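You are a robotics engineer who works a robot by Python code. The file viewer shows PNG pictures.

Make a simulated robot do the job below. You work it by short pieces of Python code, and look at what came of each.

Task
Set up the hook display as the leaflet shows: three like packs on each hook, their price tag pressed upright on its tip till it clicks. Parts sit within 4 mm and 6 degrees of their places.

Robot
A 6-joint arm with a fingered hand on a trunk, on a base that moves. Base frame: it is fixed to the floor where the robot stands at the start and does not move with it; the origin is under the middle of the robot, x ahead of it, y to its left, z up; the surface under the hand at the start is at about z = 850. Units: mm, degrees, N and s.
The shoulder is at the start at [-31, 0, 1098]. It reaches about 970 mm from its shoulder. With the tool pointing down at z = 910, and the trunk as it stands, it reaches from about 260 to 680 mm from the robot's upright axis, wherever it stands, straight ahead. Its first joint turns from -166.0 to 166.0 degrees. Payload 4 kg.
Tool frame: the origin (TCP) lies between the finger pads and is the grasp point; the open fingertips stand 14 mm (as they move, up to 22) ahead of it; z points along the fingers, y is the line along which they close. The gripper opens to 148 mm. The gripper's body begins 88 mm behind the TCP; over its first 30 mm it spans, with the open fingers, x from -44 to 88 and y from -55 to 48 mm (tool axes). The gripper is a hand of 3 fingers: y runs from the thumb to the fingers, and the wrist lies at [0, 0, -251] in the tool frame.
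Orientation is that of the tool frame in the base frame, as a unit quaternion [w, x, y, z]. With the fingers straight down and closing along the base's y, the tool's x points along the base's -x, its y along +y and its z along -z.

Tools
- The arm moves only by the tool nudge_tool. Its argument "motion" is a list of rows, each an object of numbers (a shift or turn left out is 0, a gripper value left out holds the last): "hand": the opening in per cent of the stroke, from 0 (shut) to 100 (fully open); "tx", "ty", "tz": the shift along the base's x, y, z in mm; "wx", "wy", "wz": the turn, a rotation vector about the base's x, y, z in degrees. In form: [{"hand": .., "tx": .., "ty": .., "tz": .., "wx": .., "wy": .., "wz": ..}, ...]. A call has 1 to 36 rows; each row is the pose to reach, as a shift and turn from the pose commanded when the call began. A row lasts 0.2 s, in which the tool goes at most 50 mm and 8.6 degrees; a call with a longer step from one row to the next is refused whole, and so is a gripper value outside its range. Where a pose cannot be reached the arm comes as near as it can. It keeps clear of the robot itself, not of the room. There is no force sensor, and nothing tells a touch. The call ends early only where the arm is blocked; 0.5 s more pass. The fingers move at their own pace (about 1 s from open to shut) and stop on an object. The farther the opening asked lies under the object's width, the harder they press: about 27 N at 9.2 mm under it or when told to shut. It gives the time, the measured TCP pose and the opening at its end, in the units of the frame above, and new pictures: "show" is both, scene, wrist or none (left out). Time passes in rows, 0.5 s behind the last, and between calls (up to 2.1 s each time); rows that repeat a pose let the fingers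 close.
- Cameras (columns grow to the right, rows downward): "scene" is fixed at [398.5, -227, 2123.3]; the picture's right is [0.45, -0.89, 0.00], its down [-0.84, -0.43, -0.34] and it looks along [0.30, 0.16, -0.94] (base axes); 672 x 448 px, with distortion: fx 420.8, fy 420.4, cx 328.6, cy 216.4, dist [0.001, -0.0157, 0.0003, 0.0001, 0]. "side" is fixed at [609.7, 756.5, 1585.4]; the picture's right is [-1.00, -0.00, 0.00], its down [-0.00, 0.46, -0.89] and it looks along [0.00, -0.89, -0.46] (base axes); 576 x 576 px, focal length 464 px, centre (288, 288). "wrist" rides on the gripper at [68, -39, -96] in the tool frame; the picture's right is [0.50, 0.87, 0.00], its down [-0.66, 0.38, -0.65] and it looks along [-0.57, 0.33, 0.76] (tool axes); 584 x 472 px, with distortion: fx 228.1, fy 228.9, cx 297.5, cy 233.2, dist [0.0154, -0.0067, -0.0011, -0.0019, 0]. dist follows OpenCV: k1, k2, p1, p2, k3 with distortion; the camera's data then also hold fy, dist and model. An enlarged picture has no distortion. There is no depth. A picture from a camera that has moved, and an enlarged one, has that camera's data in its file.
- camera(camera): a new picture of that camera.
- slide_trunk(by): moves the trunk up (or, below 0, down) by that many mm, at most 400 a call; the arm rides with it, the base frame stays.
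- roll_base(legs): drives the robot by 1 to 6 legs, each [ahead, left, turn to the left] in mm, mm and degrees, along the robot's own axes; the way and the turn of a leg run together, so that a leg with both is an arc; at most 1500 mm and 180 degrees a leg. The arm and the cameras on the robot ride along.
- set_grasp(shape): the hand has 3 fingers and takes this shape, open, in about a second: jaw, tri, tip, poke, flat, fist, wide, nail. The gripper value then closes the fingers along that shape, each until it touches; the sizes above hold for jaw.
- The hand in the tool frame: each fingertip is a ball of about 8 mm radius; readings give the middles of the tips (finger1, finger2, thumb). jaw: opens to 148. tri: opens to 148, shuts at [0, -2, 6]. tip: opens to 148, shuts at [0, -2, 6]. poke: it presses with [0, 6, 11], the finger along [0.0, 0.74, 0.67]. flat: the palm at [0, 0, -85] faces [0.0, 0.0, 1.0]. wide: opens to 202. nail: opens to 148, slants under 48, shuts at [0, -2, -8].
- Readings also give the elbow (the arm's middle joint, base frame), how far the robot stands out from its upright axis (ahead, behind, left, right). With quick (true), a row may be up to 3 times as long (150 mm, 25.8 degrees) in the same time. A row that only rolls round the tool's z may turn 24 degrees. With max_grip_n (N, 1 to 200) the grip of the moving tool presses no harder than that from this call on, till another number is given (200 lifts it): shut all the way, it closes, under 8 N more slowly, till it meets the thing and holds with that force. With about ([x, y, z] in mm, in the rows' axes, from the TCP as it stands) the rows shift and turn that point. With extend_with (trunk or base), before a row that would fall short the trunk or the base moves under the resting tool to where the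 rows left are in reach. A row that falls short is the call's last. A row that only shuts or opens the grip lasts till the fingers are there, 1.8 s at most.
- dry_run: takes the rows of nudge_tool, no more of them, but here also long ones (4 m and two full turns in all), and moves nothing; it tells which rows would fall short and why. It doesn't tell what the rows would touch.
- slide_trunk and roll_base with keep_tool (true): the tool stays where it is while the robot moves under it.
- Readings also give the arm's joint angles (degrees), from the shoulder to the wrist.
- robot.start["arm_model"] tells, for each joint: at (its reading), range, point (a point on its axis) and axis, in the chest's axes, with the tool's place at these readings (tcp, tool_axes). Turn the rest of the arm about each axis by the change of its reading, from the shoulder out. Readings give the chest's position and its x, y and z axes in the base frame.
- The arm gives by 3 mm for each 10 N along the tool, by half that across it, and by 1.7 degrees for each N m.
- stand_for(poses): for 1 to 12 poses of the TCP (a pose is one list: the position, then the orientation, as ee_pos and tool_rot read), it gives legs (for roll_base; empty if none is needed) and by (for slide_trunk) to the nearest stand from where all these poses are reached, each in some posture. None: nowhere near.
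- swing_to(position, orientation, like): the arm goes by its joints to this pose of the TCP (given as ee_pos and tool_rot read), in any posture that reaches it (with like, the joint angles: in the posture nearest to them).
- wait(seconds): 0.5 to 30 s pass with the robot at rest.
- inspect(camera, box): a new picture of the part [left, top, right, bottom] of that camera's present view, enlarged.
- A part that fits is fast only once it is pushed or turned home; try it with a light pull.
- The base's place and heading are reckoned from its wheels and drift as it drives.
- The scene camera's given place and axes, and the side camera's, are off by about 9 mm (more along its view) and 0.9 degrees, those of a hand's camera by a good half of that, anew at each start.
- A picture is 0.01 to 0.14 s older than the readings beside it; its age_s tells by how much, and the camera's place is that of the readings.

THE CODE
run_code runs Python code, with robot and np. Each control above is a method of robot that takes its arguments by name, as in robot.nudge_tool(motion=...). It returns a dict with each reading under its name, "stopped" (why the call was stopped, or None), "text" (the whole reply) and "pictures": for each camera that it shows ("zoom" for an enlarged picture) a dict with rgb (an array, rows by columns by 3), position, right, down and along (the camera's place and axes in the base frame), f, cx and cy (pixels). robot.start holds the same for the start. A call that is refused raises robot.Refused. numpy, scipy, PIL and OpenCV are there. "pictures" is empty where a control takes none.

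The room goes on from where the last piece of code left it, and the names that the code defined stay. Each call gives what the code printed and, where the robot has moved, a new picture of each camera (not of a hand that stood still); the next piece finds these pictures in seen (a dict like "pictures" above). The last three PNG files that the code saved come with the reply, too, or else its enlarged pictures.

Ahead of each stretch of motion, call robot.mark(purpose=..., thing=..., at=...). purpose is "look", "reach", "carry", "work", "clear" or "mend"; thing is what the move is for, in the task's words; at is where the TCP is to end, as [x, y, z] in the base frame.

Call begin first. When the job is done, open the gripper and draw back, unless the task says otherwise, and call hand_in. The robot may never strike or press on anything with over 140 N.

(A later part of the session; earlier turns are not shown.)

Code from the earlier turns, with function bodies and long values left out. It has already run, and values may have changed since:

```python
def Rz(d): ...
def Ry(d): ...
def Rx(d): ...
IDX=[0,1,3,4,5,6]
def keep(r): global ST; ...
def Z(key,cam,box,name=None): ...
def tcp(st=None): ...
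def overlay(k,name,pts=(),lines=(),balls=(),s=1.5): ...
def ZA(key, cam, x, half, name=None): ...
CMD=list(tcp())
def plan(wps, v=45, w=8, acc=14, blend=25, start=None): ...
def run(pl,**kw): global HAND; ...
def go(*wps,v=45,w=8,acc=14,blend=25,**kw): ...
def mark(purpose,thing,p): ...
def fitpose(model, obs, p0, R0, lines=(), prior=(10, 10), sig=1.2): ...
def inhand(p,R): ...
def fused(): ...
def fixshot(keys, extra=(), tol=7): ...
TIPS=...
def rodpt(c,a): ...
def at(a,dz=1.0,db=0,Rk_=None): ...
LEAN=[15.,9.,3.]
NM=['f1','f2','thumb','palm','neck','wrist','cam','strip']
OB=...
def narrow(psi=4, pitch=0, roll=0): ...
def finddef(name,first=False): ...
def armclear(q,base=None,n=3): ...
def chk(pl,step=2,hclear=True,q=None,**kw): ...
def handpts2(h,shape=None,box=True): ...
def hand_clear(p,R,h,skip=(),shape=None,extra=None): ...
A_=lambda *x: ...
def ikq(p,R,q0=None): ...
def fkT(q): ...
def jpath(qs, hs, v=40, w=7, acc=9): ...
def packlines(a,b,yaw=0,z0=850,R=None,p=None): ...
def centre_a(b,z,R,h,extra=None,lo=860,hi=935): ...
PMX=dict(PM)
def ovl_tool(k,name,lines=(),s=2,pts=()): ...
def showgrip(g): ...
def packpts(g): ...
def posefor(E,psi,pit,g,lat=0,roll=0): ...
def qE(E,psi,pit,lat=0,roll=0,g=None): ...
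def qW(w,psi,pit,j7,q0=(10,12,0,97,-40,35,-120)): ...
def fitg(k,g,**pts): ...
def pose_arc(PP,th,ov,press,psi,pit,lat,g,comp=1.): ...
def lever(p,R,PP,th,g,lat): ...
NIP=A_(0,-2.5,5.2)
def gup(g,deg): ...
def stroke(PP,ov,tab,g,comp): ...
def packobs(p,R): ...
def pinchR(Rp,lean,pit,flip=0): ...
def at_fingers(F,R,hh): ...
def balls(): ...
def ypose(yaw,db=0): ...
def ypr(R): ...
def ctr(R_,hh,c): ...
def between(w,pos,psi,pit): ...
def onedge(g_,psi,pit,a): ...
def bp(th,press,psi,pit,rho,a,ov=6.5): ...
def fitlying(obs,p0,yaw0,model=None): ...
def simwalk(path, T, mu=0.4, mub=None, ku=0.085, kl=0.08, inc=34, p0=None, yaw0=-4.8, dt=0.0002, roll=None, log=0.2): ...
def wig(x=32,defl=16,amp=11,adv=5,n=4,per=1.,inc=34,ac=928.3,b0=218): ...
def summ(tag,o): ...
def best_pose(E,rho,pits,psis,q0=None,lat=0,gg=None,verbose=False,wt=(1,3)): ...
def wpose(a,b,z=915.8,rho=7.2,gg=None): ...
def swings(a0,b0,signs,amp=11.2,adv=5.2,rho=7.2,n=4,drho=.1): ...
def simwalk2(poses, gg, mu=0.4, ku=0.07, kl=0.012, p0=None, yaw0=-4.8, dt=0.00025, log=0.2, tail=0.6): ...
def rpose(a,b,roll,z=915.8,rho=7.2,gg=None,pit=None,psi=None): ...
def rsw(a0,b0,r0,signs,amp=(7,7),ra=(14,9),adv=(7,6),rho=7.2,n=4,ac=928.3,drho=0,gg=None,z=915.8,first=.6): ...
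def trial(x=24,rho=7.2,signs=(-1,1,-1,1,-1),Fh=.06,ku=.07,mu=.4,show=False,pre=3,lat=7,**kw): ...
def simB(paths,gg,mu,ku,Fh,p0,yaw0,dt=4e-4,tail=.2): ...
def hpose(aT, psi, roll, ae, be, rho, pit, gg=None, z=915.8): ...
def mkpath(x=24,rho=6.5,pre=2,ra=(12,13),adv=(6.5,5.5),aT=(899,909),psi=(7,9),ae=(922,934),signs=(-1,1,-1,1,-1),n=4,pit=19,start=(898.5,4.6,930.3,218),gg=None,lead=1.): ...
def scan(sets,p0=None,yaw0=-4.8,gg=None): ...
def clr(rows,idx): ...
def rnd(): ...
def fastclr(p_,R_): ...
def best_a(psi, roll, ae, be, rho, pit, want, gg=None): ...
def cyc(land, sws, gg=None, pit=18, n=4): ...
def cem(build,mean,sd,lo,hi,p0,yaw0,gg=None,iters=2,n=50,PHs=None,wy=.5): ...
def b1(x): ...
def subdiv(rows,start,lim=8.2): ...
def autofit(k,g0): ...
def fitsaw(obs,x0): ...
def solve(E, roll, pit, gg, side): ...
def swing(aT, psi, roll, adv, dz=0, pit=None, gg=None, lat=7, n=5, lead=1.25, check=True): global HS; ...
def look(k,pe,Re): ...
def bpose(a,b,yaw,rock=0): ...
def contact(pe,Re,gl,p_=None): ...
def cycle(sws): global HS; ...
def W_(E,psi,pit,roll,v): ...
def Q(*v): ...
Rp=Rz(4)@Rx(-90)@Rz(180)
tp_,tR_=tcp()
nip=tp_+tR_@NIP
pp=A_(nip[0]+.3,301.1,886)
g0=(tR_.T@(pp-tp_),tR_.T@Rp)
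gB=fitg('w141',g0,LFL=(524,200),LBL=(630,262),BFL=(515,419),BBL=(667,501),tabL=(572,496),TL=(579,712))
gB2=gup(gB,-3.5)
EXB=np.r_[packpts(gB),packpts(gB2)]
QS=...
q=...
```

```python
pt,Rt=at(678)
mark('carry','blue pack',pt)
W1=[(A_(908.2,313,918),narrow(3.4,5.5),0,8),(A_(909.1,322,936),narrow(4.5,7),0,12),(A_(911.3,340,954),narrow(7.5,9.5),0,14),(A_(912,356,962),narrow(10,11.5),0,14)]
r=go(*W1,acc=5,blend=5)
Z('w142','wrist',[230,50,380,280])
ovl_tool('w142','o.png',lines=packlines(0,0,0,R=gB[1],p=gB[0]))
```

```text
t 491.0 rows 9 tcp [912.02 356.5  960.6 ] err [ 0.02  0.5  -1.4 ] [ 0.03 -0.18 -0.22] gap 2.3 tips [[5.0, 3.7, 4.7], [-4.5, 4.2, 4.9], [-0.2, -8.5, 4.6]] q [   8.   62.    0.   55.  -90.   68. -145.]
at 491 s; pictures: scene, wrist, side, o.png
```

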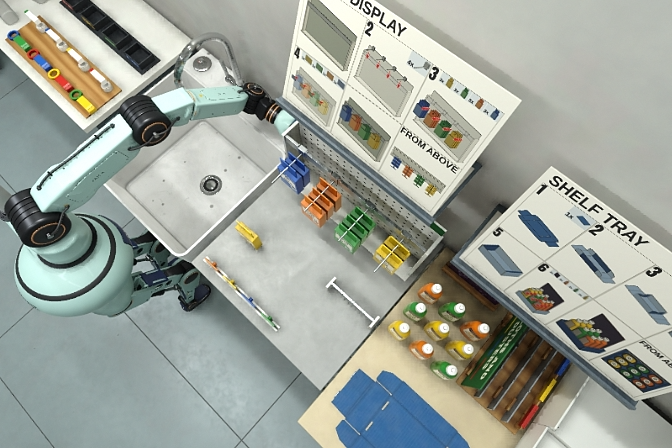

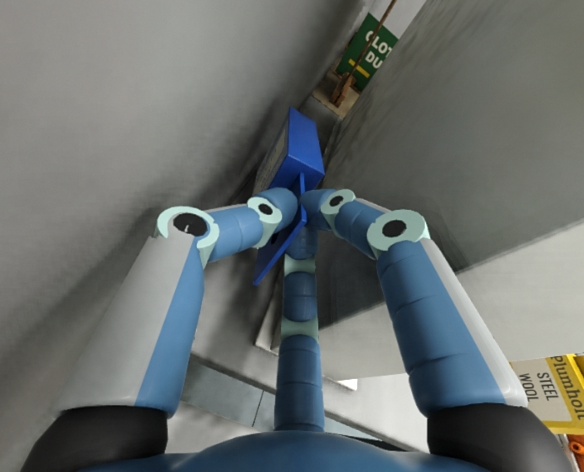

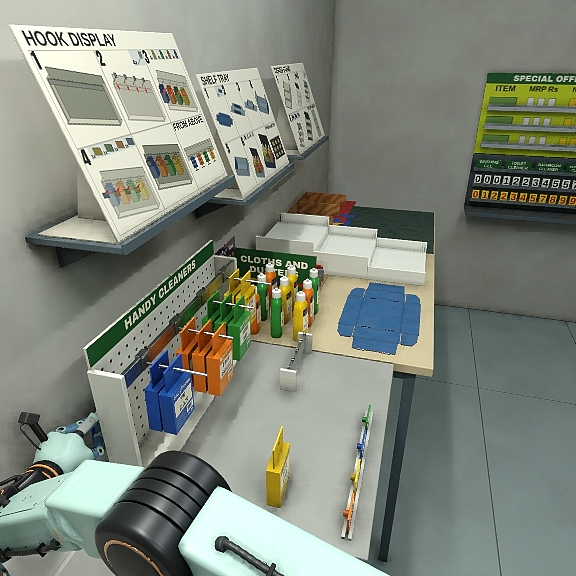

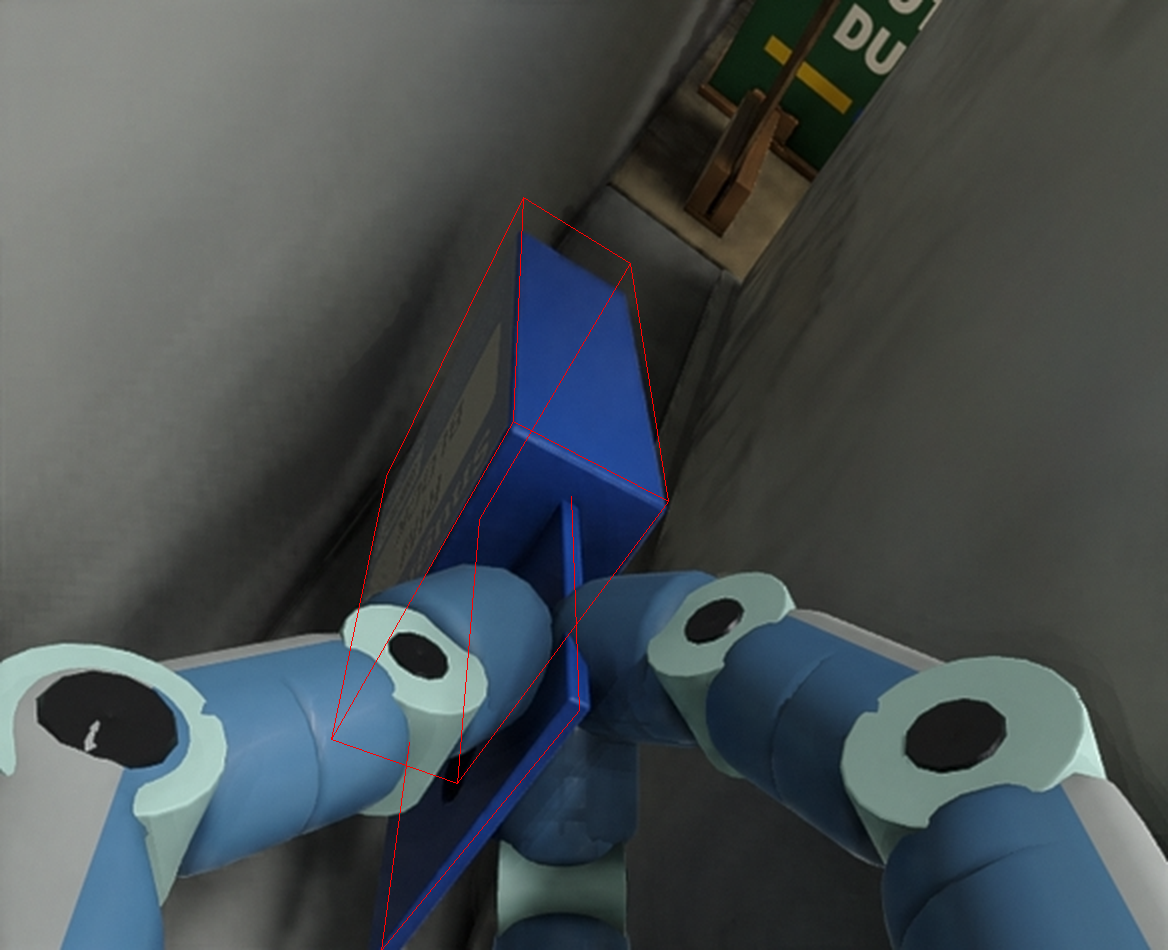

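```python
gB3=fitg('w142',gB2,LFL=(521,232),LBL=(625,294),BFL=(513,427),BBL=(665,508),tabL=(570,502),TL=(581,706))
EXB=np.r_[packpts(gB3),packpts(gup(gB3,-2)),packpts(gup(gB3,2))]
G=gB3;Rk=Ry(-2.0);c='blue'
pt,Rt=at(676)
qe=ikq(pt,Rt,QS[-1])[0];print(pt,np.round(qe))
qm=[]
q=np.array(ST['joint angles'],float);qm.append(ikq(CMD[0],CMD[1],q)[0])
for b,z,ps,pt_ in [(372,972,11,14),(390,985,14.5,18),(408,1005,19,22)]:
    R=narrow(ps,pt_);a,cc=centre_a(b,z,R,0,EXB);q=ikq(A_(a+.4,b,z),R,q)[0];qm.append(q);print(a,cc,np.round(q))
p_,R_=at(652);q652=ikq(p_+[0,8,2],R_,qe)[0]
qs=qm+QS[:5]+[Q(30,7,97,4,56,-53),q652]
wps=jpath(qs,[0]*len(qs))+[(at(664)[0],Rt,0,12),(pt,Rt,0,6)]
pl=plan(wps,v=42,w=8.2,acc=7,blend=.01)
print(len(pl));chk(pl,1,extra=EXB,skip=())
```

```text
in hand [-21.2  -2.9  10.1] dx [ 0.5 -0.1 -0.3 -1.2  0.6 -0.1] rms 0.67 sd [0.5 0.6 1.2 0.3 0.3 0.9]
axis in hand: up(+x) 3.1 deg, to thumb 2.4 deg; roll 0.2 nip in pack [ 0.3 21.4  3.8] far low edge [-50.7  -7.8 130. ] far top edge [ 21.   -7.9 126.1]
[ 678.29  335.36 1099.21] [ 40.  24.   0.  74.   6.  70. -41.]
909.5 [5.82 5.83] [   7.   59.    0.   59.  -88.   67. -146.]
901.5 [8.25 8.02] [   6.   52.    0.   68.  -87.   62. -145.]
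889.0 [12.23 12.22] [   6.   44.    0.   77.  -87.   57. -145.]
42
0 [911. 361. 965.] [   7   61   56  -90   68 -146] 0.0 [(19.3, 'tap', 'wrist'), (45.3, 'wall', 'wrist')] [(3.3, 'post', 'f1'), (3.3, 'wall', 'thumb')]
1 [910. 371. 971.] [   7   59   59  -88   67 -146] 0.0 [(26.4, 'tap', 'wrist'), (49.3, 'wall', 'wrist')] [(5.2, 'wall', 'thumb'), (5.7, 'post', 'f1')]
2 [905. 384. 980.] [   6   54   65  -88   64 -145] 0.0 [(24.7, 'tap', 'fore'), (62.0, 'wall', 'wrist')] [(7.2, 'wall', 'pack'), (7.9, 'post', 'f1')]
3 [894. 399. 989.] [   6   49   73  -87   60 -145] 0.0 [(22.7, 'tap', 'fore'), (84.1, 'wall', 'wrist')] [(8.3, 'post', 'f1'), (9.9, 'panel', 'f1')]
4 [ 891.  409. 1015.] [   6   43   77  -86   56 -146] 0.0 [(23.6, 'tap', 'fore'), (98.7, 'wall', 'wrist')] [(10.1, 'wall', 'pack'), (14.1, 'post', 'f1')]
5 [ 880.  419. 1030.] [   6   39   77  -77   54 -157] 0.0 [(25.9, 'tap', 'fore'), (102.6, 'wall', 'wrist')] [(9.4, 'post', 'pack'), (10.1, 'panel', 'pack')]
6 [ 881.  428. 1064.] [   6   35   78  -72   52 -162] 0.0 [(30.6, 'tap', 'fore'), (112.9, 'wall', 'wrist')] [(16.0, 'post', 'pack'), (16.9, 'panel', 'pack')]
7 [ 861.  445. 1087.] [   6   26   90  -77   44 -159] 0.0 [(26.8, 'tap', 'wrist'), (159.5, 'wall', 'wrist')] [(12.7, 'post', 'pack'), (13.9, 'panel', 'pack')]
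8 [ 846.  461. 1094.] [   7   20   97  -78   36 -153] 0.0 [(42.4, 'tap', 'wrist'), (194.0, 'wall', 'wrist')] [(15.4, 'post', 'pack'), (16.8, 'panel', 'pack')]
9 [ 834.  472. 1098.] [   8   17  101  -79   31 -146] 0.0 [(59.3, 'tap', 'wrist'), (217.4, 'wall', 'wrist')] [(18.0, 'post', 'pack'), (19.4, 'panel', 'pack')]
10 [ 823.  482. 1099.] [   9   14  104  -77   27 -141] 0.0 [(72.0, 'tap', 'wrist'), (233.9, 'wall', 'wrist')] [(19.4, 'post', 'pack'), (20.7, 'panel', 'pack')]
11 [ 814.  490. 1098.] [   9   12  106  -74   24 -136] 0.0 [(81.2, 'tap', 'wrist'), (246.5, 'wall', 'wrist')] [(21.5, 'post', 'pack'), (23.3, 'panel', 'pack')]
12 [ 806.  497. 1098.] [   9   11  108  -70   22 -132] 0.0 [(89.3, 'tap', 'wrist'), (248.7, 'shelf', 'wrist')] [(29.0, 'post', 'pack'), (31.0, 'panel', 'pack')]
13 [ 799.  501. 1098.] [  10    9  109  -66   21 -128] 0.0 [(96.0, 'tap', 'wrist'), (249.6, 'shelf', 'wrist')] [(35.9, 'post', 'pack'), (38.0, 'panel', 'pack')]
14 [ 795.  502. 1099.] [  10    9  109  -62   21 -124] 0.0 [(100.2, 'tap', 'wrist'), (248.3, 'shelf', 'wrist')] [(37.5, 'post', 'pack'), (39.5, 'panel', 'pack')]
15 [ 790.  502. 1100.] [  10    8  109  -57   21 -121] 0.0 [(103.7, 'tap', 'wrist'), (247.1, 'shelf', 'wrist')] [(36.8, 'post', 'pack'), (38.8, 'panel', 'pack')]
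16 [ 785.  504. 1099.] [  11    8  109  -52   22 -118] 0.0 [(107.0, 'tap', 'wrist'), (246.2, 'shelf', 'wrist')] [(37.9, 'post', 'pack'), (41.4, 'panel', 'pack')]
17 [ 780.  506. 1097.] [  11    7  109  -47   22 -115] 0.0 [(110.0, 'tap', 'wrist'), (245.2, 'shelf', 'wrist')] [(40.8, 'post', 'pack'), (47.9, 'panel', 'pack')]
18 [ 774.  510. 1095.] [  11    7  109  -42   23 -113] 0.0 [(113.0, 'tap', 'wrist'), (244.5, 'shelf', 'wrist')] [(45.8, 'post', 'pack'), (57.6, 'panel', 'pack')]
19 [ 769.  514. 1092.] [  11    7  109  -36   24 -110] 0.0 [(115.8, 'tap', 'wrist'), (243.6, 'shelf', 'wrist')] [(52.6, 'post', 'pack'), (69.3, 'panel', 'pack')]
20 [ 764.  519. 1089.] [  12    7  109  -31   25 -108] 0.0 [(118.3, 'tap', 'wrist'), (242.4, 'shelf', 'wrist')] [(61.1, 'post', 'pack'), (78.2, 'tap', 'palm')]
21 [ 758.  524. 1085.] [  12    6  108  -25   27 -105] 0.0 [(121.0, 'tap', 'wrist'), (241.3, 'shelf', 'wrist')] [(71.2, 'post', 'pack'), (77.6, 'tap', 'palm')]
22 [ 753.  530. 1082.] [  12    6  108  -20   28 -102] 0.0 [(123.8, 'tap', 'wrist'), (239.3, 'shelf', 'wrist')] [(78.4, 'tap', 'palm'), (83.1, 'post', 'pack')]
23 [ 748.  534. 1079.] [ 12   6 108 -16  29 -99] 0.0 [(126.9, 'tap', 'wrist'), (237.0, 'shelf', 'wrist')] [(81.0, 'tap', 'palm'), (95.0, 'post', 'pack')]
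24 [ 742.  537. 1076.] [ 13   6 108 -12  31 -95] 0.0 [(130.6, 'tap', 'wrist'), (233.9, 'shelf', 'wrist')] [(86.3, 'tap', 'palm'), (102.2, 'post', 'pack')]
25 [ 734.  534. 1075.] [ 14   6 108  -9  33 -90] 0.0 [(136.2, 'tap', 'wrist'), (228.5, 'shelf', 'wrist')] [(96.6, 'post', 'pack'), (96.8, 'tap', 'palm')]
26 [ 727.  528. 1075.] [ 15   6 107  -7  35 -85] 0.0 [(144.5, 'tap', 'wrist'), (220.8, 'shelf', 'wrist')] [(85.1, 'post', 'pack'), (100.8, 'panel', 'pack')]
27 [ 719.  520. 1076.] [ 17   6 106  -5  38 -81] 0.0 [(154.9, 'tap', 'wrist'), (212.1, 'shelf', 'wrist')] [(72.0, 'post', 'pack'), (99.3, 'panel', 'pack')]
28 [ 710.  509. 1079.] [ 19   6 105  -3  41 -76] 0.0 [(167.5, 'tap', 'wrist'), (203.0, 'shelf', 'wrist')] [(62.4, 'post', 'pack'), (92.1, 'hung', 'pack')]
29 [ 701.  498. 1083.] [ 21   6 104  -1  43 -71] 0.0 [(182.0, 'tap', 'wrist'), (194.1, 'shelf', 'wrist')] [(60.6, 'post', 'pack'), (77.5, 'hung', 'pack')]
30 [ 692.  486. 1088.] [ 23   6 103   0  46 -66] 0.0 [(185.7, 'shelf', 'wrist'), (190.7, 'bracket', 'wrist')] [(62.9, 'hung', 'pack'), (63.0, 'post', 'pack')]
31 [ 683.  473. 1095.] [ 25   7 101   2  50 -61] 0.0 [(172.6, 'bracket', 'wrist'), (178.3, 'shelf', 'wrist')] [(48.4, 'hung', 'pack'), (67.9, 'post', 'pack')]
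32 [ 673.  458. 1104.] [ 28   7  99   3  53 -57] 0.0 [(152.5, 'bracket', 'wrist'), (172.5, 'shelf', 'wrist')] [(33.2, 'hung', 'pack'), (80.9, 'post', 'pack')]
33 [ 663.  439. 1116.] [ 31   7  96   4  57 -52] 0.0 [(129.2, 'bracket', 'wrist'), (167.3, 'shelf', 'wrist')] [(16.6, 'hung', 'pack'), (68.7, 'hung', 'f2')]
34 [ 659.  415. 1119.] [ 34  10  92   5  60 -48] 0.0 [(103.5, 'bracket', 'wrist'), (149.3, 'shelf', 'wrist')] [(-0.9, 'hung', 'pack'), (45.9, 'hung', 'f2')]
35 [ 658.  387. 1114.] [ 37  14  88   6  64 -46] 0.0 [(74.4, 'bracket', 'wrist'), (123.5, 'shelf', 'wrist')] [(5.1, 'hung', 'pack'), (21.2, 'hung', 'f2')]
36 [ 657.  364. 1107.] [ 39  17  84   7  66 -44] 0.0 [(55.5, 'bracket', 'wrist'), (106.8, 'shelf', 'wrist')] [(12.7, 'hung', 'f2'), (12.8, 'hung', 'pack')]
37 [ 655.  347. 1102.] [ 40  19  81   7  67 -43] 0.0 [(48.0, 'bracket', 'wrist'), (99.8, 'shelf', 'wrist')] [(13.6, 'hung', 'f2'), (18.6, 'hung', 'pack')]
38 [ 661.  339. 1100.] [ 40  21  78   7  68 -42] 0.0 [(44.0, 'bracket', 'wrist'), (91.6, 'shelf', 'wrist')] [(7.1, 'hung', 'f2'), (10.1, 'hung', 'f1')]
39 [ 668.  335. 1099.] [ 40  23  77   7  69 -42] 0.0 [(40.7, 'bracket', 'wrist'), (84.5, 'shelf', 'wrist')] [(0.2, 'hung', 'f2'), (2.4, 'hung', 'f1')]
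40 [ 674.  335. 1099.] [ 40  23  75   7  69 -42] 0.0 [(37.7, 'bracket', 'wrist'), (78.7, 'shelf', 'wrist')] [(-5.6, 'hung', 'f2'), (-2.7, 'hung', 'f1')]
41 [ 678.  335. 1099.] [ 40  24  74   6  70 -41] 0.0 [(35.5, 'bracket', 'wrist'), (74.4, 'shelf', 'wrist')] [(-8.5, 'hung', 'f2'), (-6.7, 'hung', 'f1')]
at 491 s; pictures: none, as the robot has not moved
```

```python
p_,R_=at(645);q645=ikq(p_+[0,16,3],R_,qe)[0]
qs=qm[:3]+[Q(5.7,44.5,73.5,-81,57.5,-151)]+QS[:4]+[Q(14,5,109,-14,31,-94),Q(30,4,101,4,54,-54),q645]
wps=jpath(qs,[0]*len(qs))+[(at(660)[0]+[0,2,0],Rt,0,14),(pt,Rt,0,6)]
pl=plan(wps,v=42,w=8.4,acc=7,blend=.01)
print(len(pl));chk(pl,1,extra=EXB,skip=())
```

```text
41
0 [911. 361. 965.] [   7   61   56  -90   68 -146] 0.0 [(19.3, 'tap', 'wrist'), (45.3, 'wall', 'wrist')] [(3.3, 'post', 'f1'), (3.3, 'wall', 'thumb')]
1 [910. 371. 971.] [   7   59   59  -88   67 -146] 0.0 [(26.7, 'tap', 'wrist'), (49.6, 'wall', 'wrist')] [(5.4, 'wall', 'thumb'), (5.7, 'post', 'f1')]
2 [904. 385. 979.] [   6   54   65  -88   64 -145] 0.0 [(24.6, 'tap', 'fore'), (63.4, 'wall', 'wrist')] [(7.6, 'post', 'f1'), (7.7, 'wall', 'pack')]
3 [897. 398. 998.] [   6   48   71  -85   60 -147] 0.0 [(23.2, 'tap', 'fore'), (78.6, 'wall', 'wrist')] [(9.4, 'post', 'f1'), (10.6, 'wall', 'pack')]
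4 [ 886.  413. 1022.] [   6   42   75  -78   56 -155] 0.0 [(25.0, 'tap', 'fore'), (92.7, 'wall', 'wrist')] [(13.1, 'post', 'pack'), (13.8, 'panel', 'pack')]
5 [ 879.  428. 1056.] [   6   35   79  -72   52 -162] 0.0 [(29.9, 'tap', 'fore'), (111.9, 'wall', 'wrist')] [(13.4, 'post', 'pack'), (14.2, 'panel', 'pack')]
6 [ 862.  444. 1086.] [   6   27   89  -77   44 -159] 0.0 [(26.4, 'tap', 'wrist'), (156.9, 'wall', 'wrist')] [(12.2, 'post', 'pack'), (13.5, 'panel', 'pack')]
7 [ 846.  461. 1094.] [   7   20   97  -78   36 -153] 0.0 [(41.8, 'tap', 'wrist'), (193.2, 'wall', 'wrist')] [(15.3, 'post', 'pack'), (16.7, 'panel', 'pack')]
8 [ 834.  472. 1098.] [   8   17  101  -79   30 -146] 0.0 [(59.4, 'tap', 'wrist'), (217.5, 'wall', 'wrist')] [(18.1, 'post', 'pack'), (19.4, 'panel', 'pack')]
9 [ 823.  482. 1099.] [   9   14  104  -77   27 -141] 0.0 [(72.0, 'tap', 'wrist'), (234.2, 'wall', 'wrist')] [(19.5, 'post', 'pack'), (20.9, 'panel', 'pack')]
10 [ 813.  491. 1097.] [   9   12  106  -73   24 -136] 0.0 [(81.4, 'tap', 'wrist'), (247.1, 'shelf', 'wrist')] [(22.5, 'post', 'pack'), (24.3, 'panel', 'pack')]
11 [ 805.  498. 1097.] [   9   11  108  -70   22 -132] 0.0 [(89.4, 'tap', 'wrist'), (249.1, 'shelf', 'wrist')] [(30.4, 'post', 'pack'), (32.4, 'panel', 'pack')]
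12 [ 799.  501. 1098.] [  10    9  109  -66   21 -128] 0.0 [(96.2, 'tap', 'wrist'), (249.4, 'shelf', 'wrist')] [(36.2, 'post', 'pack'), (38.3, 'panel', 'pack')]
13 [ 794.  501. 1101.] [  10    9  109  -61   21 -124] 0.0 [(101.5, 'tap', 'wrist'), (247.9, 'shelf', 'wrist')] [(36.7, 'post', 'pack'), (38.7, 'panel', 'pack')]
14 [ 789.  501. 1102.] [  11    8  109  -57   21 -120] 0.0 [(105.9, 'tap', 'wrist'), (246.6, 'shelf', 'wrist')] [(35.4, 'post', 'pack'), (37.5, 'panel', 'pack')]
15 [ 783.  502. 1102.] [  11    7  109  -52   22 -117] 0.0 [(110.0, 'tap', 'wrist'), (245.4, 'shelf', 'wrist')] [(35.7, 'post', 'pack'), (40.4, 'panel', 'pack')]
16 [ 777.  504. 1100.] [  11    7  109  -46   23 -114] 0.0 [(114.0, 'tap', 'wrist'), (244.3, 'shelf', 'wrist')] [(37.9, 'post', 'pack'), (47.5, 'panel', 'pack')]
17 [ 770.  506. 1098.] [  12    7  109  -41   24 -111] 0.0 [(117.8, 'tap', 'wrist'), (243.4, 'shelf', 'wrist')] [(42.0, 'post', 'pack'), (58.0, 'panel', 'pack')]
18 [ 764.  510. 1095.] [  12    6  109  -35   25 -109] 0.0 [(121.4, 'tap', 'wrist'), (242.2, 'shelf', 'wrist')] [(48.0, 'post', 'pack'), (69.5, 'panel', 'pack')]
19 [ 757.  513. 1091.] [  12    6  109  -30   26 -106] 0.0 [(124.7, 'tap', 'wrist'), (240.8, 'shelf', 'wrist')] [(55.7, 'post', 'pack'), (80.8, 'panel', 'pack')]
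20 [ 750.  518. 1088.] [  13    6  109  -25   27 -103] 0.0 [(128.4, 'tap', 'wrist'), (239.4, 'shelf', 'wrist')] [(66.3, 'post', 'pack'), (85.4, 'tap', 'palm')]
21 [ 743.  521. 1084.] [  13    5  109  -20   29 -100] 0.0 [(132.3, 'tap', 'wrist'), (237.2, 'shelf', 'wrist')] [(78.1, 'post', 'pack'), (88.2, 'tap', 'palm')]
22 [ 736.  524. 1081.] [ 14   5 109 -16  30 -96] 0.0 [(136.8, 'tap', 'wrist'), (234.7, 'shelf', 'wrist')] [(86.2, 'post', 'pack'), (93.3, 'tap', 'palm')]
23 [ 728.  524. 1079.] [ 15   5 109 -12  32 -91] 0.0 [(142.7, 'tap', 'wrist'), (231.2, 'shelf', 'wrist')] [(84.9, 'post', 'pack'), (96.8, 'panel', 'pack')]
24 [ 719.  520. 1079.] [ 16   5 109  -9  34 -87] 0.0 [(150.8, 'tap', 'wrist'), (225.9, 'shelf', 'wrist')] [(76.1, 'post', 'pack'), (96.2, 'panel', 'pack')]
25 [ 710.  513. 1079.] [ 17   5 108  -7  36 -82] 0.0 [(160.8, 'tap', 'wrist'), (219.3, 'shelf', 'wrist')] [(66.1, 'post', 'pack'), (98.6, 'panel', 'pack')]
26 [ 701.  506. 1082.] [ 19   4 107  -5  39 -77] 0.0 [(172.6, 'tap', 'wrist'), (212.5, 'shelf', 'wrist')] [(61.0, 'post', 'pack'), (87.2, 'hung', 'pack')]
27 [ 691.  497. 1085.] [ 21   4 107  -3  42 -73] 0.0 [(186.2, 'tap', 'wrist'), (205.9, 'shelf', 'wrist')] [(63.9, 'post', 'pack'), (74.7, 'hung', 'pack')]
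28 [ 681.  487. 1090.] [ 23   4 106  -1  44 -68] 0.0 [(197.7, 'bracket', 'wrist'), (199.9, 'shelf', 'wrist')] [(62.6, 'hung', 'pack'), (69.0, 'post', 'pack')]
29 [ 671.  476. 1097.] [ 25   4 104   1  48 -63] 0.0 [(181.7, 'bracket', 'wrist'), (194.8, 'shelf', 'wrist')] [(50.6, 'hung', 'pack'), (76.8, 'post', 'pack')]
30 [ 660.  464. 1106.] [ 28   4 103   3  51 -58] 0.0 [(163.7, 'bracket', 'wrist'), (191.2, 'shelf', 'wrist')] [(38.3, 'hung', 'pack'), (91.0, 'post', 'pack')]
31 [ 649.  448. 1117.] [ 31   4 100   4  55 -53] 0.0 [(142.9, 'bracket', 'wrist'), (188.2, 'shelf', 'wrist')] [(28.5, 'hung', 'pack'), (80.8, 'hung', 'f2')]
32 [ 645.  425. 1122.] [ 34   7  96   5  59 -49] 0.0 [(115.6, 'bracket', 'wrist'), (170.1, 'shelf', 'wrist')] [(12.0, 'hung', 'pack'), (61.0, 'hung', 'f2')]
33 [ 647.  398. 1116.] [ 36  11  91   6  62 -46] 0.0 [(86.4, 'bracket', 'wrist'), (141.0, 'shelf', 'wrist')] [(15.0, 'hung', 'pack'), (36.2, 'hung', 'f2')]
34 [ 648.  373. 1109.] [ 39  15  87   7  65 -44] 0.0 [(63.1, 'bracket', 'wrist'), (119.5, 'shelf', 'wrist')] [(21.1, 'hung', 'pack'), (21.8, 'hung', 'f2')]
35 [ 647.  355. 1103.] [ 40  18  84   7  66 -43] 0.0 [(53.6, 'bracket', 'wrist'), (108.6, 'shelf', 'wrist')] [(20.9, 'hung', 'f2'), (25.9, 'hung', 'pack')]
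36 [ 655.  344. 1100.] [ 40  20  81   7  68 -43] 0.0 [(46.8, 'bracket', 'wrist'), (98.5, 'shelf', 'wrist')] [(13.2, 'hung', 'f2'), (18.3, 'hung', 'f1')]
37 [ 662.  338. 1099.] [ 40  22  78   7  68 -42] 0.0 [(43.3, 'bracket', 'wrist'), (90.5, 'shelf', 'wrist')] [(5.9, 'hung', 'f2'), (8.6, 'hung', 'f1')]
38 [ 668.  337. 1099.] [ 40  22  77   7  69 -42] 0.0 [(40.9, 'bracket', 'wrist'), (84.6, 'shelf', 'wrist')] [(0.2, 'hung', 'f2'), (3.0, 'hung', 'f1')]
39 [ 674.  336. 1099.] [ 40  23  75   7  69 -42] 0.0 [(37.8, 'bracket', 'wrist'), (78.7, 'shelf', 'wrist')] [(-5.6, 'hung', 'f2'), (-2.5, 'hung', 'f1')]
40 [ 678.  335. 1099.] [ 40  24  74   6  70 -41] 0.0 [(35.5, 'bracket', 'wrist'), (74.4, 'shelf', 'wrist')] [(-8.5, 'hung', 'f2'), (-6.7, 'hung', 'f1')]
at 491 s; pictures: none, as the robot has not moved
```

```python
r=run(pl[:24]); r=run(pl[24:])
print(finddef('look_pack'));print(finddef('fused'))
```

```text
t 496.1 rows 24 tcp [ 727.78  523.63 1079.6 ] err [-0.03 -0.23  0.49] [ 0.18  0.09 -0.18] gap 2.5 tips [[5.0, 3.7, 4.7], [-4.5, 4.2, 4.9], [-0.2, -8.5, 4.6]] q [ 15.   5.   0. 109. -12.  32. -92.]
t 499.9 rows 17 tcp [ 680.13  334.79 1098.4 ] err [ 1.84 -0.57 -0.81] [ 0.21 -0.08  0.21] gap 2.5 tips [[5.0, 3.7, 4.7], [-4.5, 4.2, 4.9], [-0.2, -8.5, 4.6]] q [ 40.  24.   0.  74.   7.  70. -42.]
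[('code74', "def look_pack(c,n):\n    h=CMD[0]+CMD[1]@G[0];Rk=CMD[1]@G[1]\n    pts=[h+Rk@np.array(PM[k]) for k in PM]\n    ZA('sd%d'%n,'side',h+[5,0,-10],42);overlay('sd%d'%n,'a.png',pts=pts+[TIPS[c]],s=1.5)\n    Z('w%d'%n,'wrist',[235,85,415,255]);overlay('w%d'%n,'b.png',pts=pts+[TIPS[c]],s=1.5)\n    ZA('sc%d'%n,'scene',h+[5,0,0],42);overlay('sc%d'%n,'c.png',pts=pts+[TIPS[c]],s=1.5)\n    Z('w%db'%n,'wrist',[370,130,584,420])")]
[('code41', "def fused():\n    w=robot.camera(camera='wrist')['pictures']['wrist'];Rd,td=drift(EPOCH);p,R=tcp()\n    pc=T(Rd@np.array(w['position'])+td)-R@MOUNT\n    ERR.append(np.r_[p-CMD[0],pc-CMD[0]]);print('read-CMD',p-CMD[0],'cam-CMD',pc-CMD[0]);return (p+pc)/2")]
at 500 s; pictures: scene, wrist, side
```

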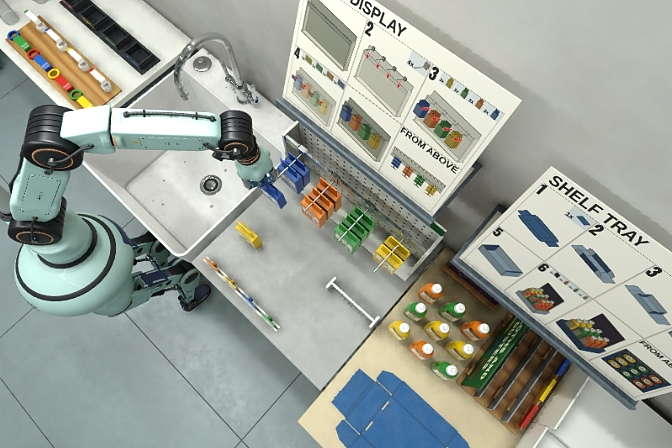

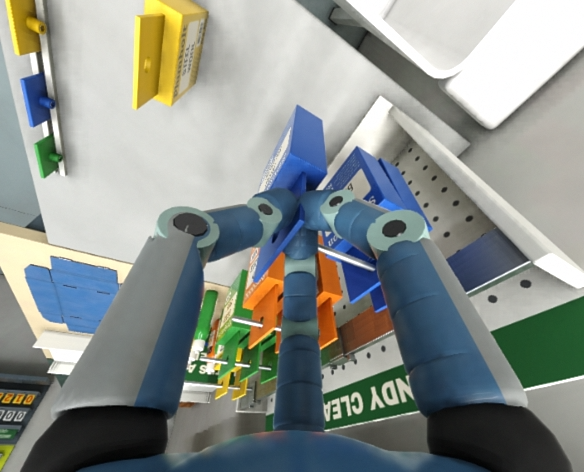

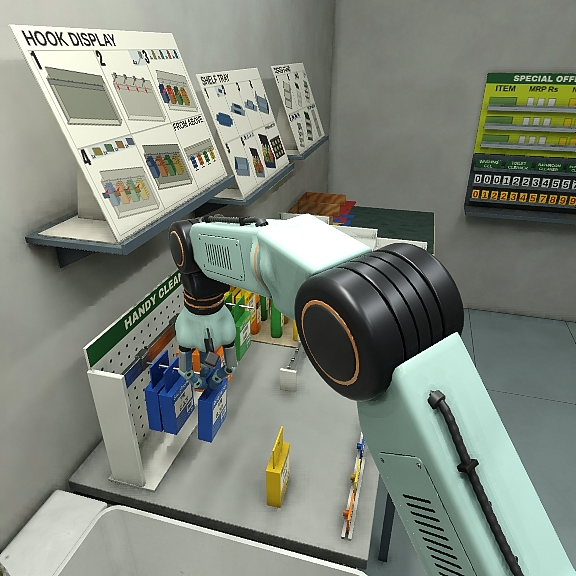

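```python
fused()
n=143;hh_=CMD[0]+CMD[1]@G[0];Rk_=CMD[1]@G[1]
pts=[hh_+Rk_@np.array(PMX[k]) for k in PMX]
ZA('sd143','side',hh_+[5,0,-45],85);overlay('sd143','a.png',pts=pts+[TIPS['blue']],s=2)
Z('w143','wrist',[230,80,390,300]);overlay('w143','b.png',pts=pts+[TIPS['blue']],s=2)
ZA('sc143','scene',hh_+[5,0,-20],60);overlay('sc143','c.png',pts=pts+[TIPS['blue']],s=1.5)
Z('w143b','wrist',[370,110,584,330])
```

```text
read-CMD [ 1.84 -0.57 -0.81] cam-CMD [ 0.81 -2.41 -0.3 ]
at 500 s; pictures: a.png, b.png, c.png
```

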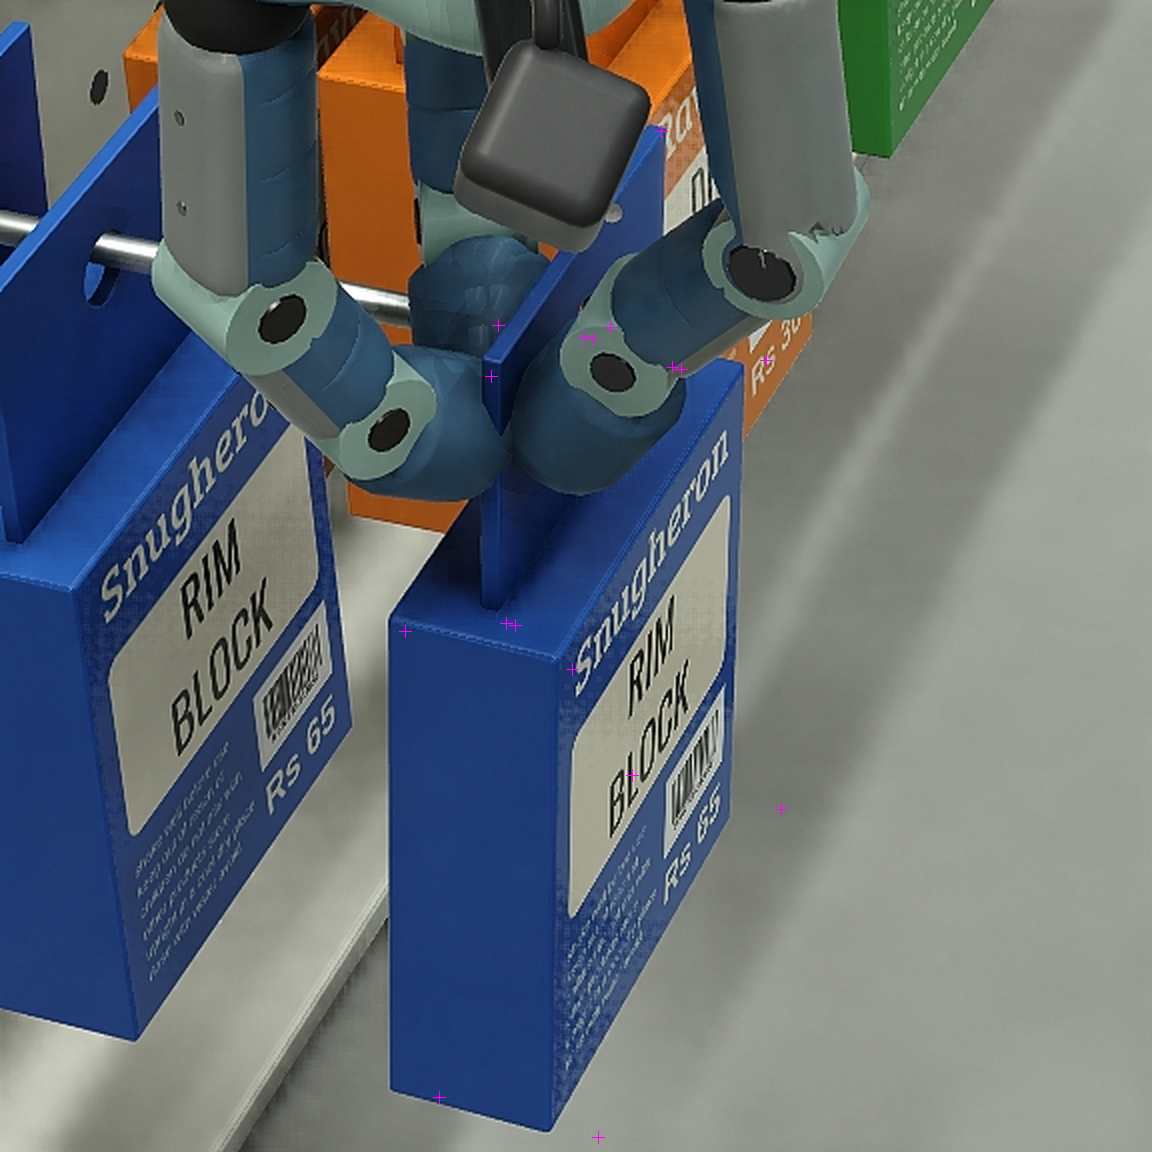

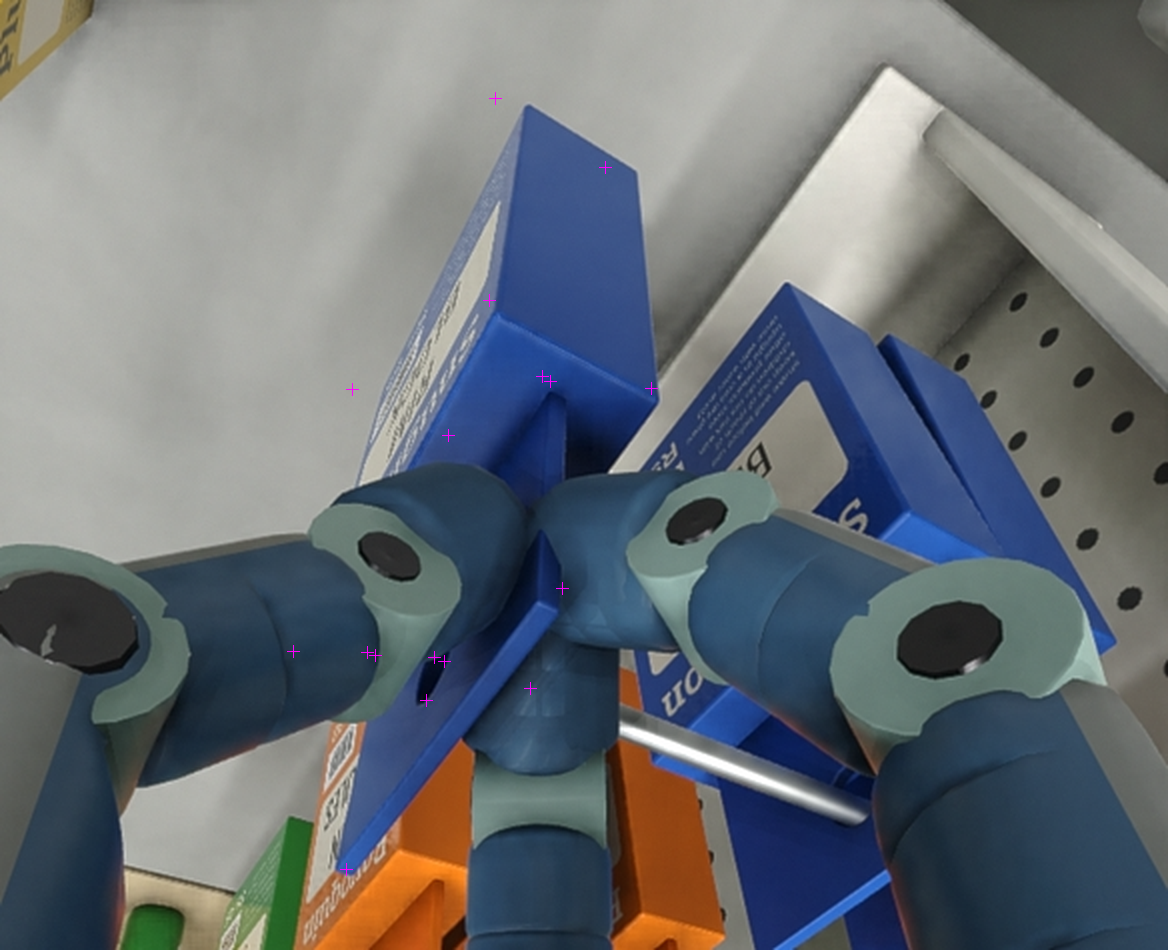

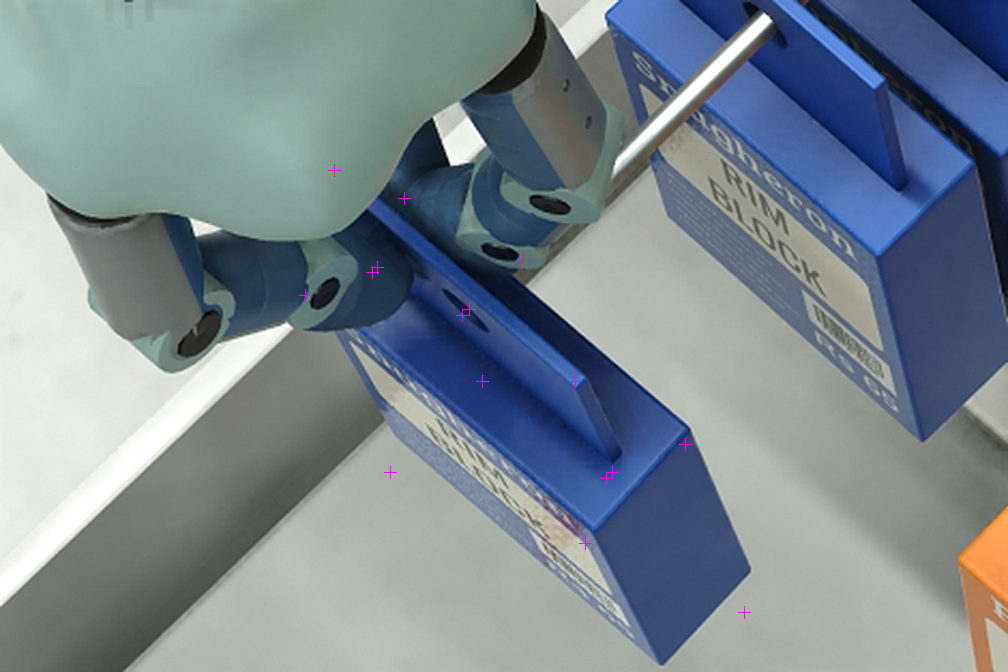

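```python
print(finddef('fitpose'));print(finddef('sc'))
try: fixshot(['w143b'])
except Exception as e: print('noshot',e)
def mk(*L):
    o={}
    for pic,s,D in L:
        for k,(u,v) in D.items(): o.setdefault(k,[]).append((pic,(u+.5)/s-.5,(v+.5)/s-.5))
    return o
o=mk(('sd143',2,dict(TL=(494,362),BBL=(390,619),BFL=(556,657),LFL=(551,1131),LBL=(391,1089),BFR=(743,365),tabL=(492,607),LFR=(729,817))),
('w143',2,dict(LFL=(527,104),LBL=(637,172),BFL=(497,313),BBL=(658,401),tabL=(557,395),TL=(549,604),TR=(345,872))),
('sc143',1.5,dict(TR=(580,380),tabR=(617,457),BFR=(596,527),BBR=(690,429),LFR=(662,665),LBR=(750,571),holeF=(466,310))))
hp,hR=fitpose(PMX,o,hh_,Rk_)
print(hp,hh_,rodpt('blue',678),CMD[0]-hp)
```

```text
[('code33', "def fitpose(model,obs,p0,R0,lines=(),prior=(10,10),sig=1.2):\n    # obs: {name:[(pic,u,v)]}; lines: (pic,u,v,P1,P2) pixel lies on the projected model line\n    Q={}\n    def g(a):\n        if a not in Q: Q[a]=cor(P[a])\n        return Q[a]\n    def f(x):\n        R=Rot.from_rotvec(np.radians(x[3:])).as_matrix()@R0;p=p0+x[:3];r=[x[:3]/prior[0],x[3:]/prior[1]]\n        for k,o in obs.items():\n            for a,u,v in o: r.append((proj(g(a),B(p+R@np.array(model[k],float)))[0]-[u+.5,v+.5])/sig)\n        for a,u,v,A1,A2 in lines:\n            e=proj(g(a),B(np.array([p+R@np.array(A1,float),p+R@np.array(A2,float)])));d=e[1]-e[0];d/=np.linalg.norm(d);w=np.array([u+.5,v+.5])-e[0]\n            r.append([(d[0]*w[1]-d[1]*w[0])/sig])\n        return np.concatenate(r)\n    s=least_squares(f,np.zeros(6),loss='soft_l1');R=Rot.from_rotvec(np.radians(s.x[3:])).as_matrix()@R0\n    print('fit',p0+s.x[:3],'rot',np.degrees(Rot.from_matrix(R).as_rotvec()),'rms',np.sqrt(np.mean(s.fun[6:]**2))*sig,'sd',np.sqrt(np.diag(np.linalg.inv(s.jac.T@s.jac))))\n    return p0+s.x[:3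],R")]
[('code79', 'def sc(o,s=1.5): return {k:[(a,(u+.5)/s-.5,(v+.5)/s-.5) for a,u,v in L] for k,L in o.items()}')]
w143b 18 [-1.33 -1.2 ]
shot [ 0.77 -0.15 -1.3  -0.01 -0.02 -0.06] rms 0.35662170046374286
fit [ 676.84  313.68 1091.4 ] rot [ 1.96 -4.68  1.01] rms 1.0549444011562648 sd [0.12 0.13 0.2  0.12 0.1  0.16]
[ 676.84  313.68 1091.4 ] [ 676.    313.7  1090.04] [ 678.    313.7  1089.08] [ 1.45 21.68  7.8 ]
at 500 s; pictures: none, as the robot has not moved
```

```python
G=inhand(hp,hR);Rk=Ry(-3.2);c='blue'
def rodclr(p,R,h_,cc='blue'):
    S=handpts2(h_);X=p+S[:,:3]@R.T;t=TIPS[cc];aa=np.clip(X[:,0],t[0],800);Y=np.array([rodpt(cc,a) for a in aa]);d=np.linalg.norm(X-Y,axis=1)-2.5-S[:,3];i=d.argmin();return round(d[i],1),NM[int(S[i,4])]
f1_=packobs(A_(752,313.7,1087),np.eye(3)) if 0 else None
print(finddef('packobs'))
p,R=at(723,.5);qq=ikq(p,R,np.array(ST['joint angles'],float))[0];print(p,R[:,2],armclear(qq,n=2))
print([rodclr(p,R,0)])
for d,h_ in [((0,.5,1.),0),((0,2.5,3),8),((0,3,8),9),((-.5,3,16),9),((-2,3,26),9),((-5,3,36),12)]: print(d,h_,rodclr(p+d,R,h_))
```

```text
[('code250', 'def packobs(p,R):\n    def f(X):\n        Y=(X-p)@R;return np.minimum(box(Y,[-12.9,-35.9,-118.2],[12.9,35.9,-28.3]),box(Y,[-1.5,-29.9,-28.3],[1.5,29.9,15.8]))\n    return f')]
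[ 725.04  335.59 1097.48] [ 0.05 -0.09 -0.99] [(26.8, 'shelf', 'wrist'), (28.0, 'bracket', 'wrist')]
[(np.float64(2.2), 'f2')]
(0, 0.5, 1.0) 0 (np.float64(3.1), 'f2')
(0, 2.5, 3) 8 (np.float64(2.1), 'f2')
(0, 3, 8) 9 (np.float64(4.9), 'f2')
(-0.5, 3, 16) 9 (np.float64(11.2), 'f2')
(-2, 3, 26) 9 (np.float64(20.2), 'f2')
(-5, 3, 36) 12 (np.float64(29.3), 'f2')
at 500 s; pictures: none, as the robot has not moved
```

```python
go(at(682,.6,0)+(0,4),at(700,.6,0)+(0,6),at(722.6,.6,0)+(0,6),blend=3,acc=6)
fused()
hh_=CMD[0]+CMD[1]@G[0];Rk_=CMD[1]@G[1]
pts=[hh_+Rk_@np.array(PMX[k]) for k in PMX]
ZA('sd144','side',hh_+[5,0,-45],85);overlay('sd144','a.png',pts=pts+[TIPS['blue']],s=1.5)
Z('w144','wrist',[200,80,390,300]);overlay('w144','b.png',pts=pts+[TIPS['blue']],s=1.5)
```

```text
t 502.1 rows 9 tcp [ 725.17  335.05 1095.4 ] err [ 0.53 -0.54 -2.17] [ 0.24  0.2  -0.  ] gap 2.5 tips [[5.0, 3.7, 4.7], [-4.5, 4.2, 4.9], [-0.2, -8.5, 4.6]] q [ 36.  30.   0.  63.   3.  75. -35.]
read-CMD [ 0.53 -0.54 -2.17] cam-CMD [ 0.15 -2.18 -0.86]
at 502 s; pictures: scene, wrist, side, a.png, b.png
```

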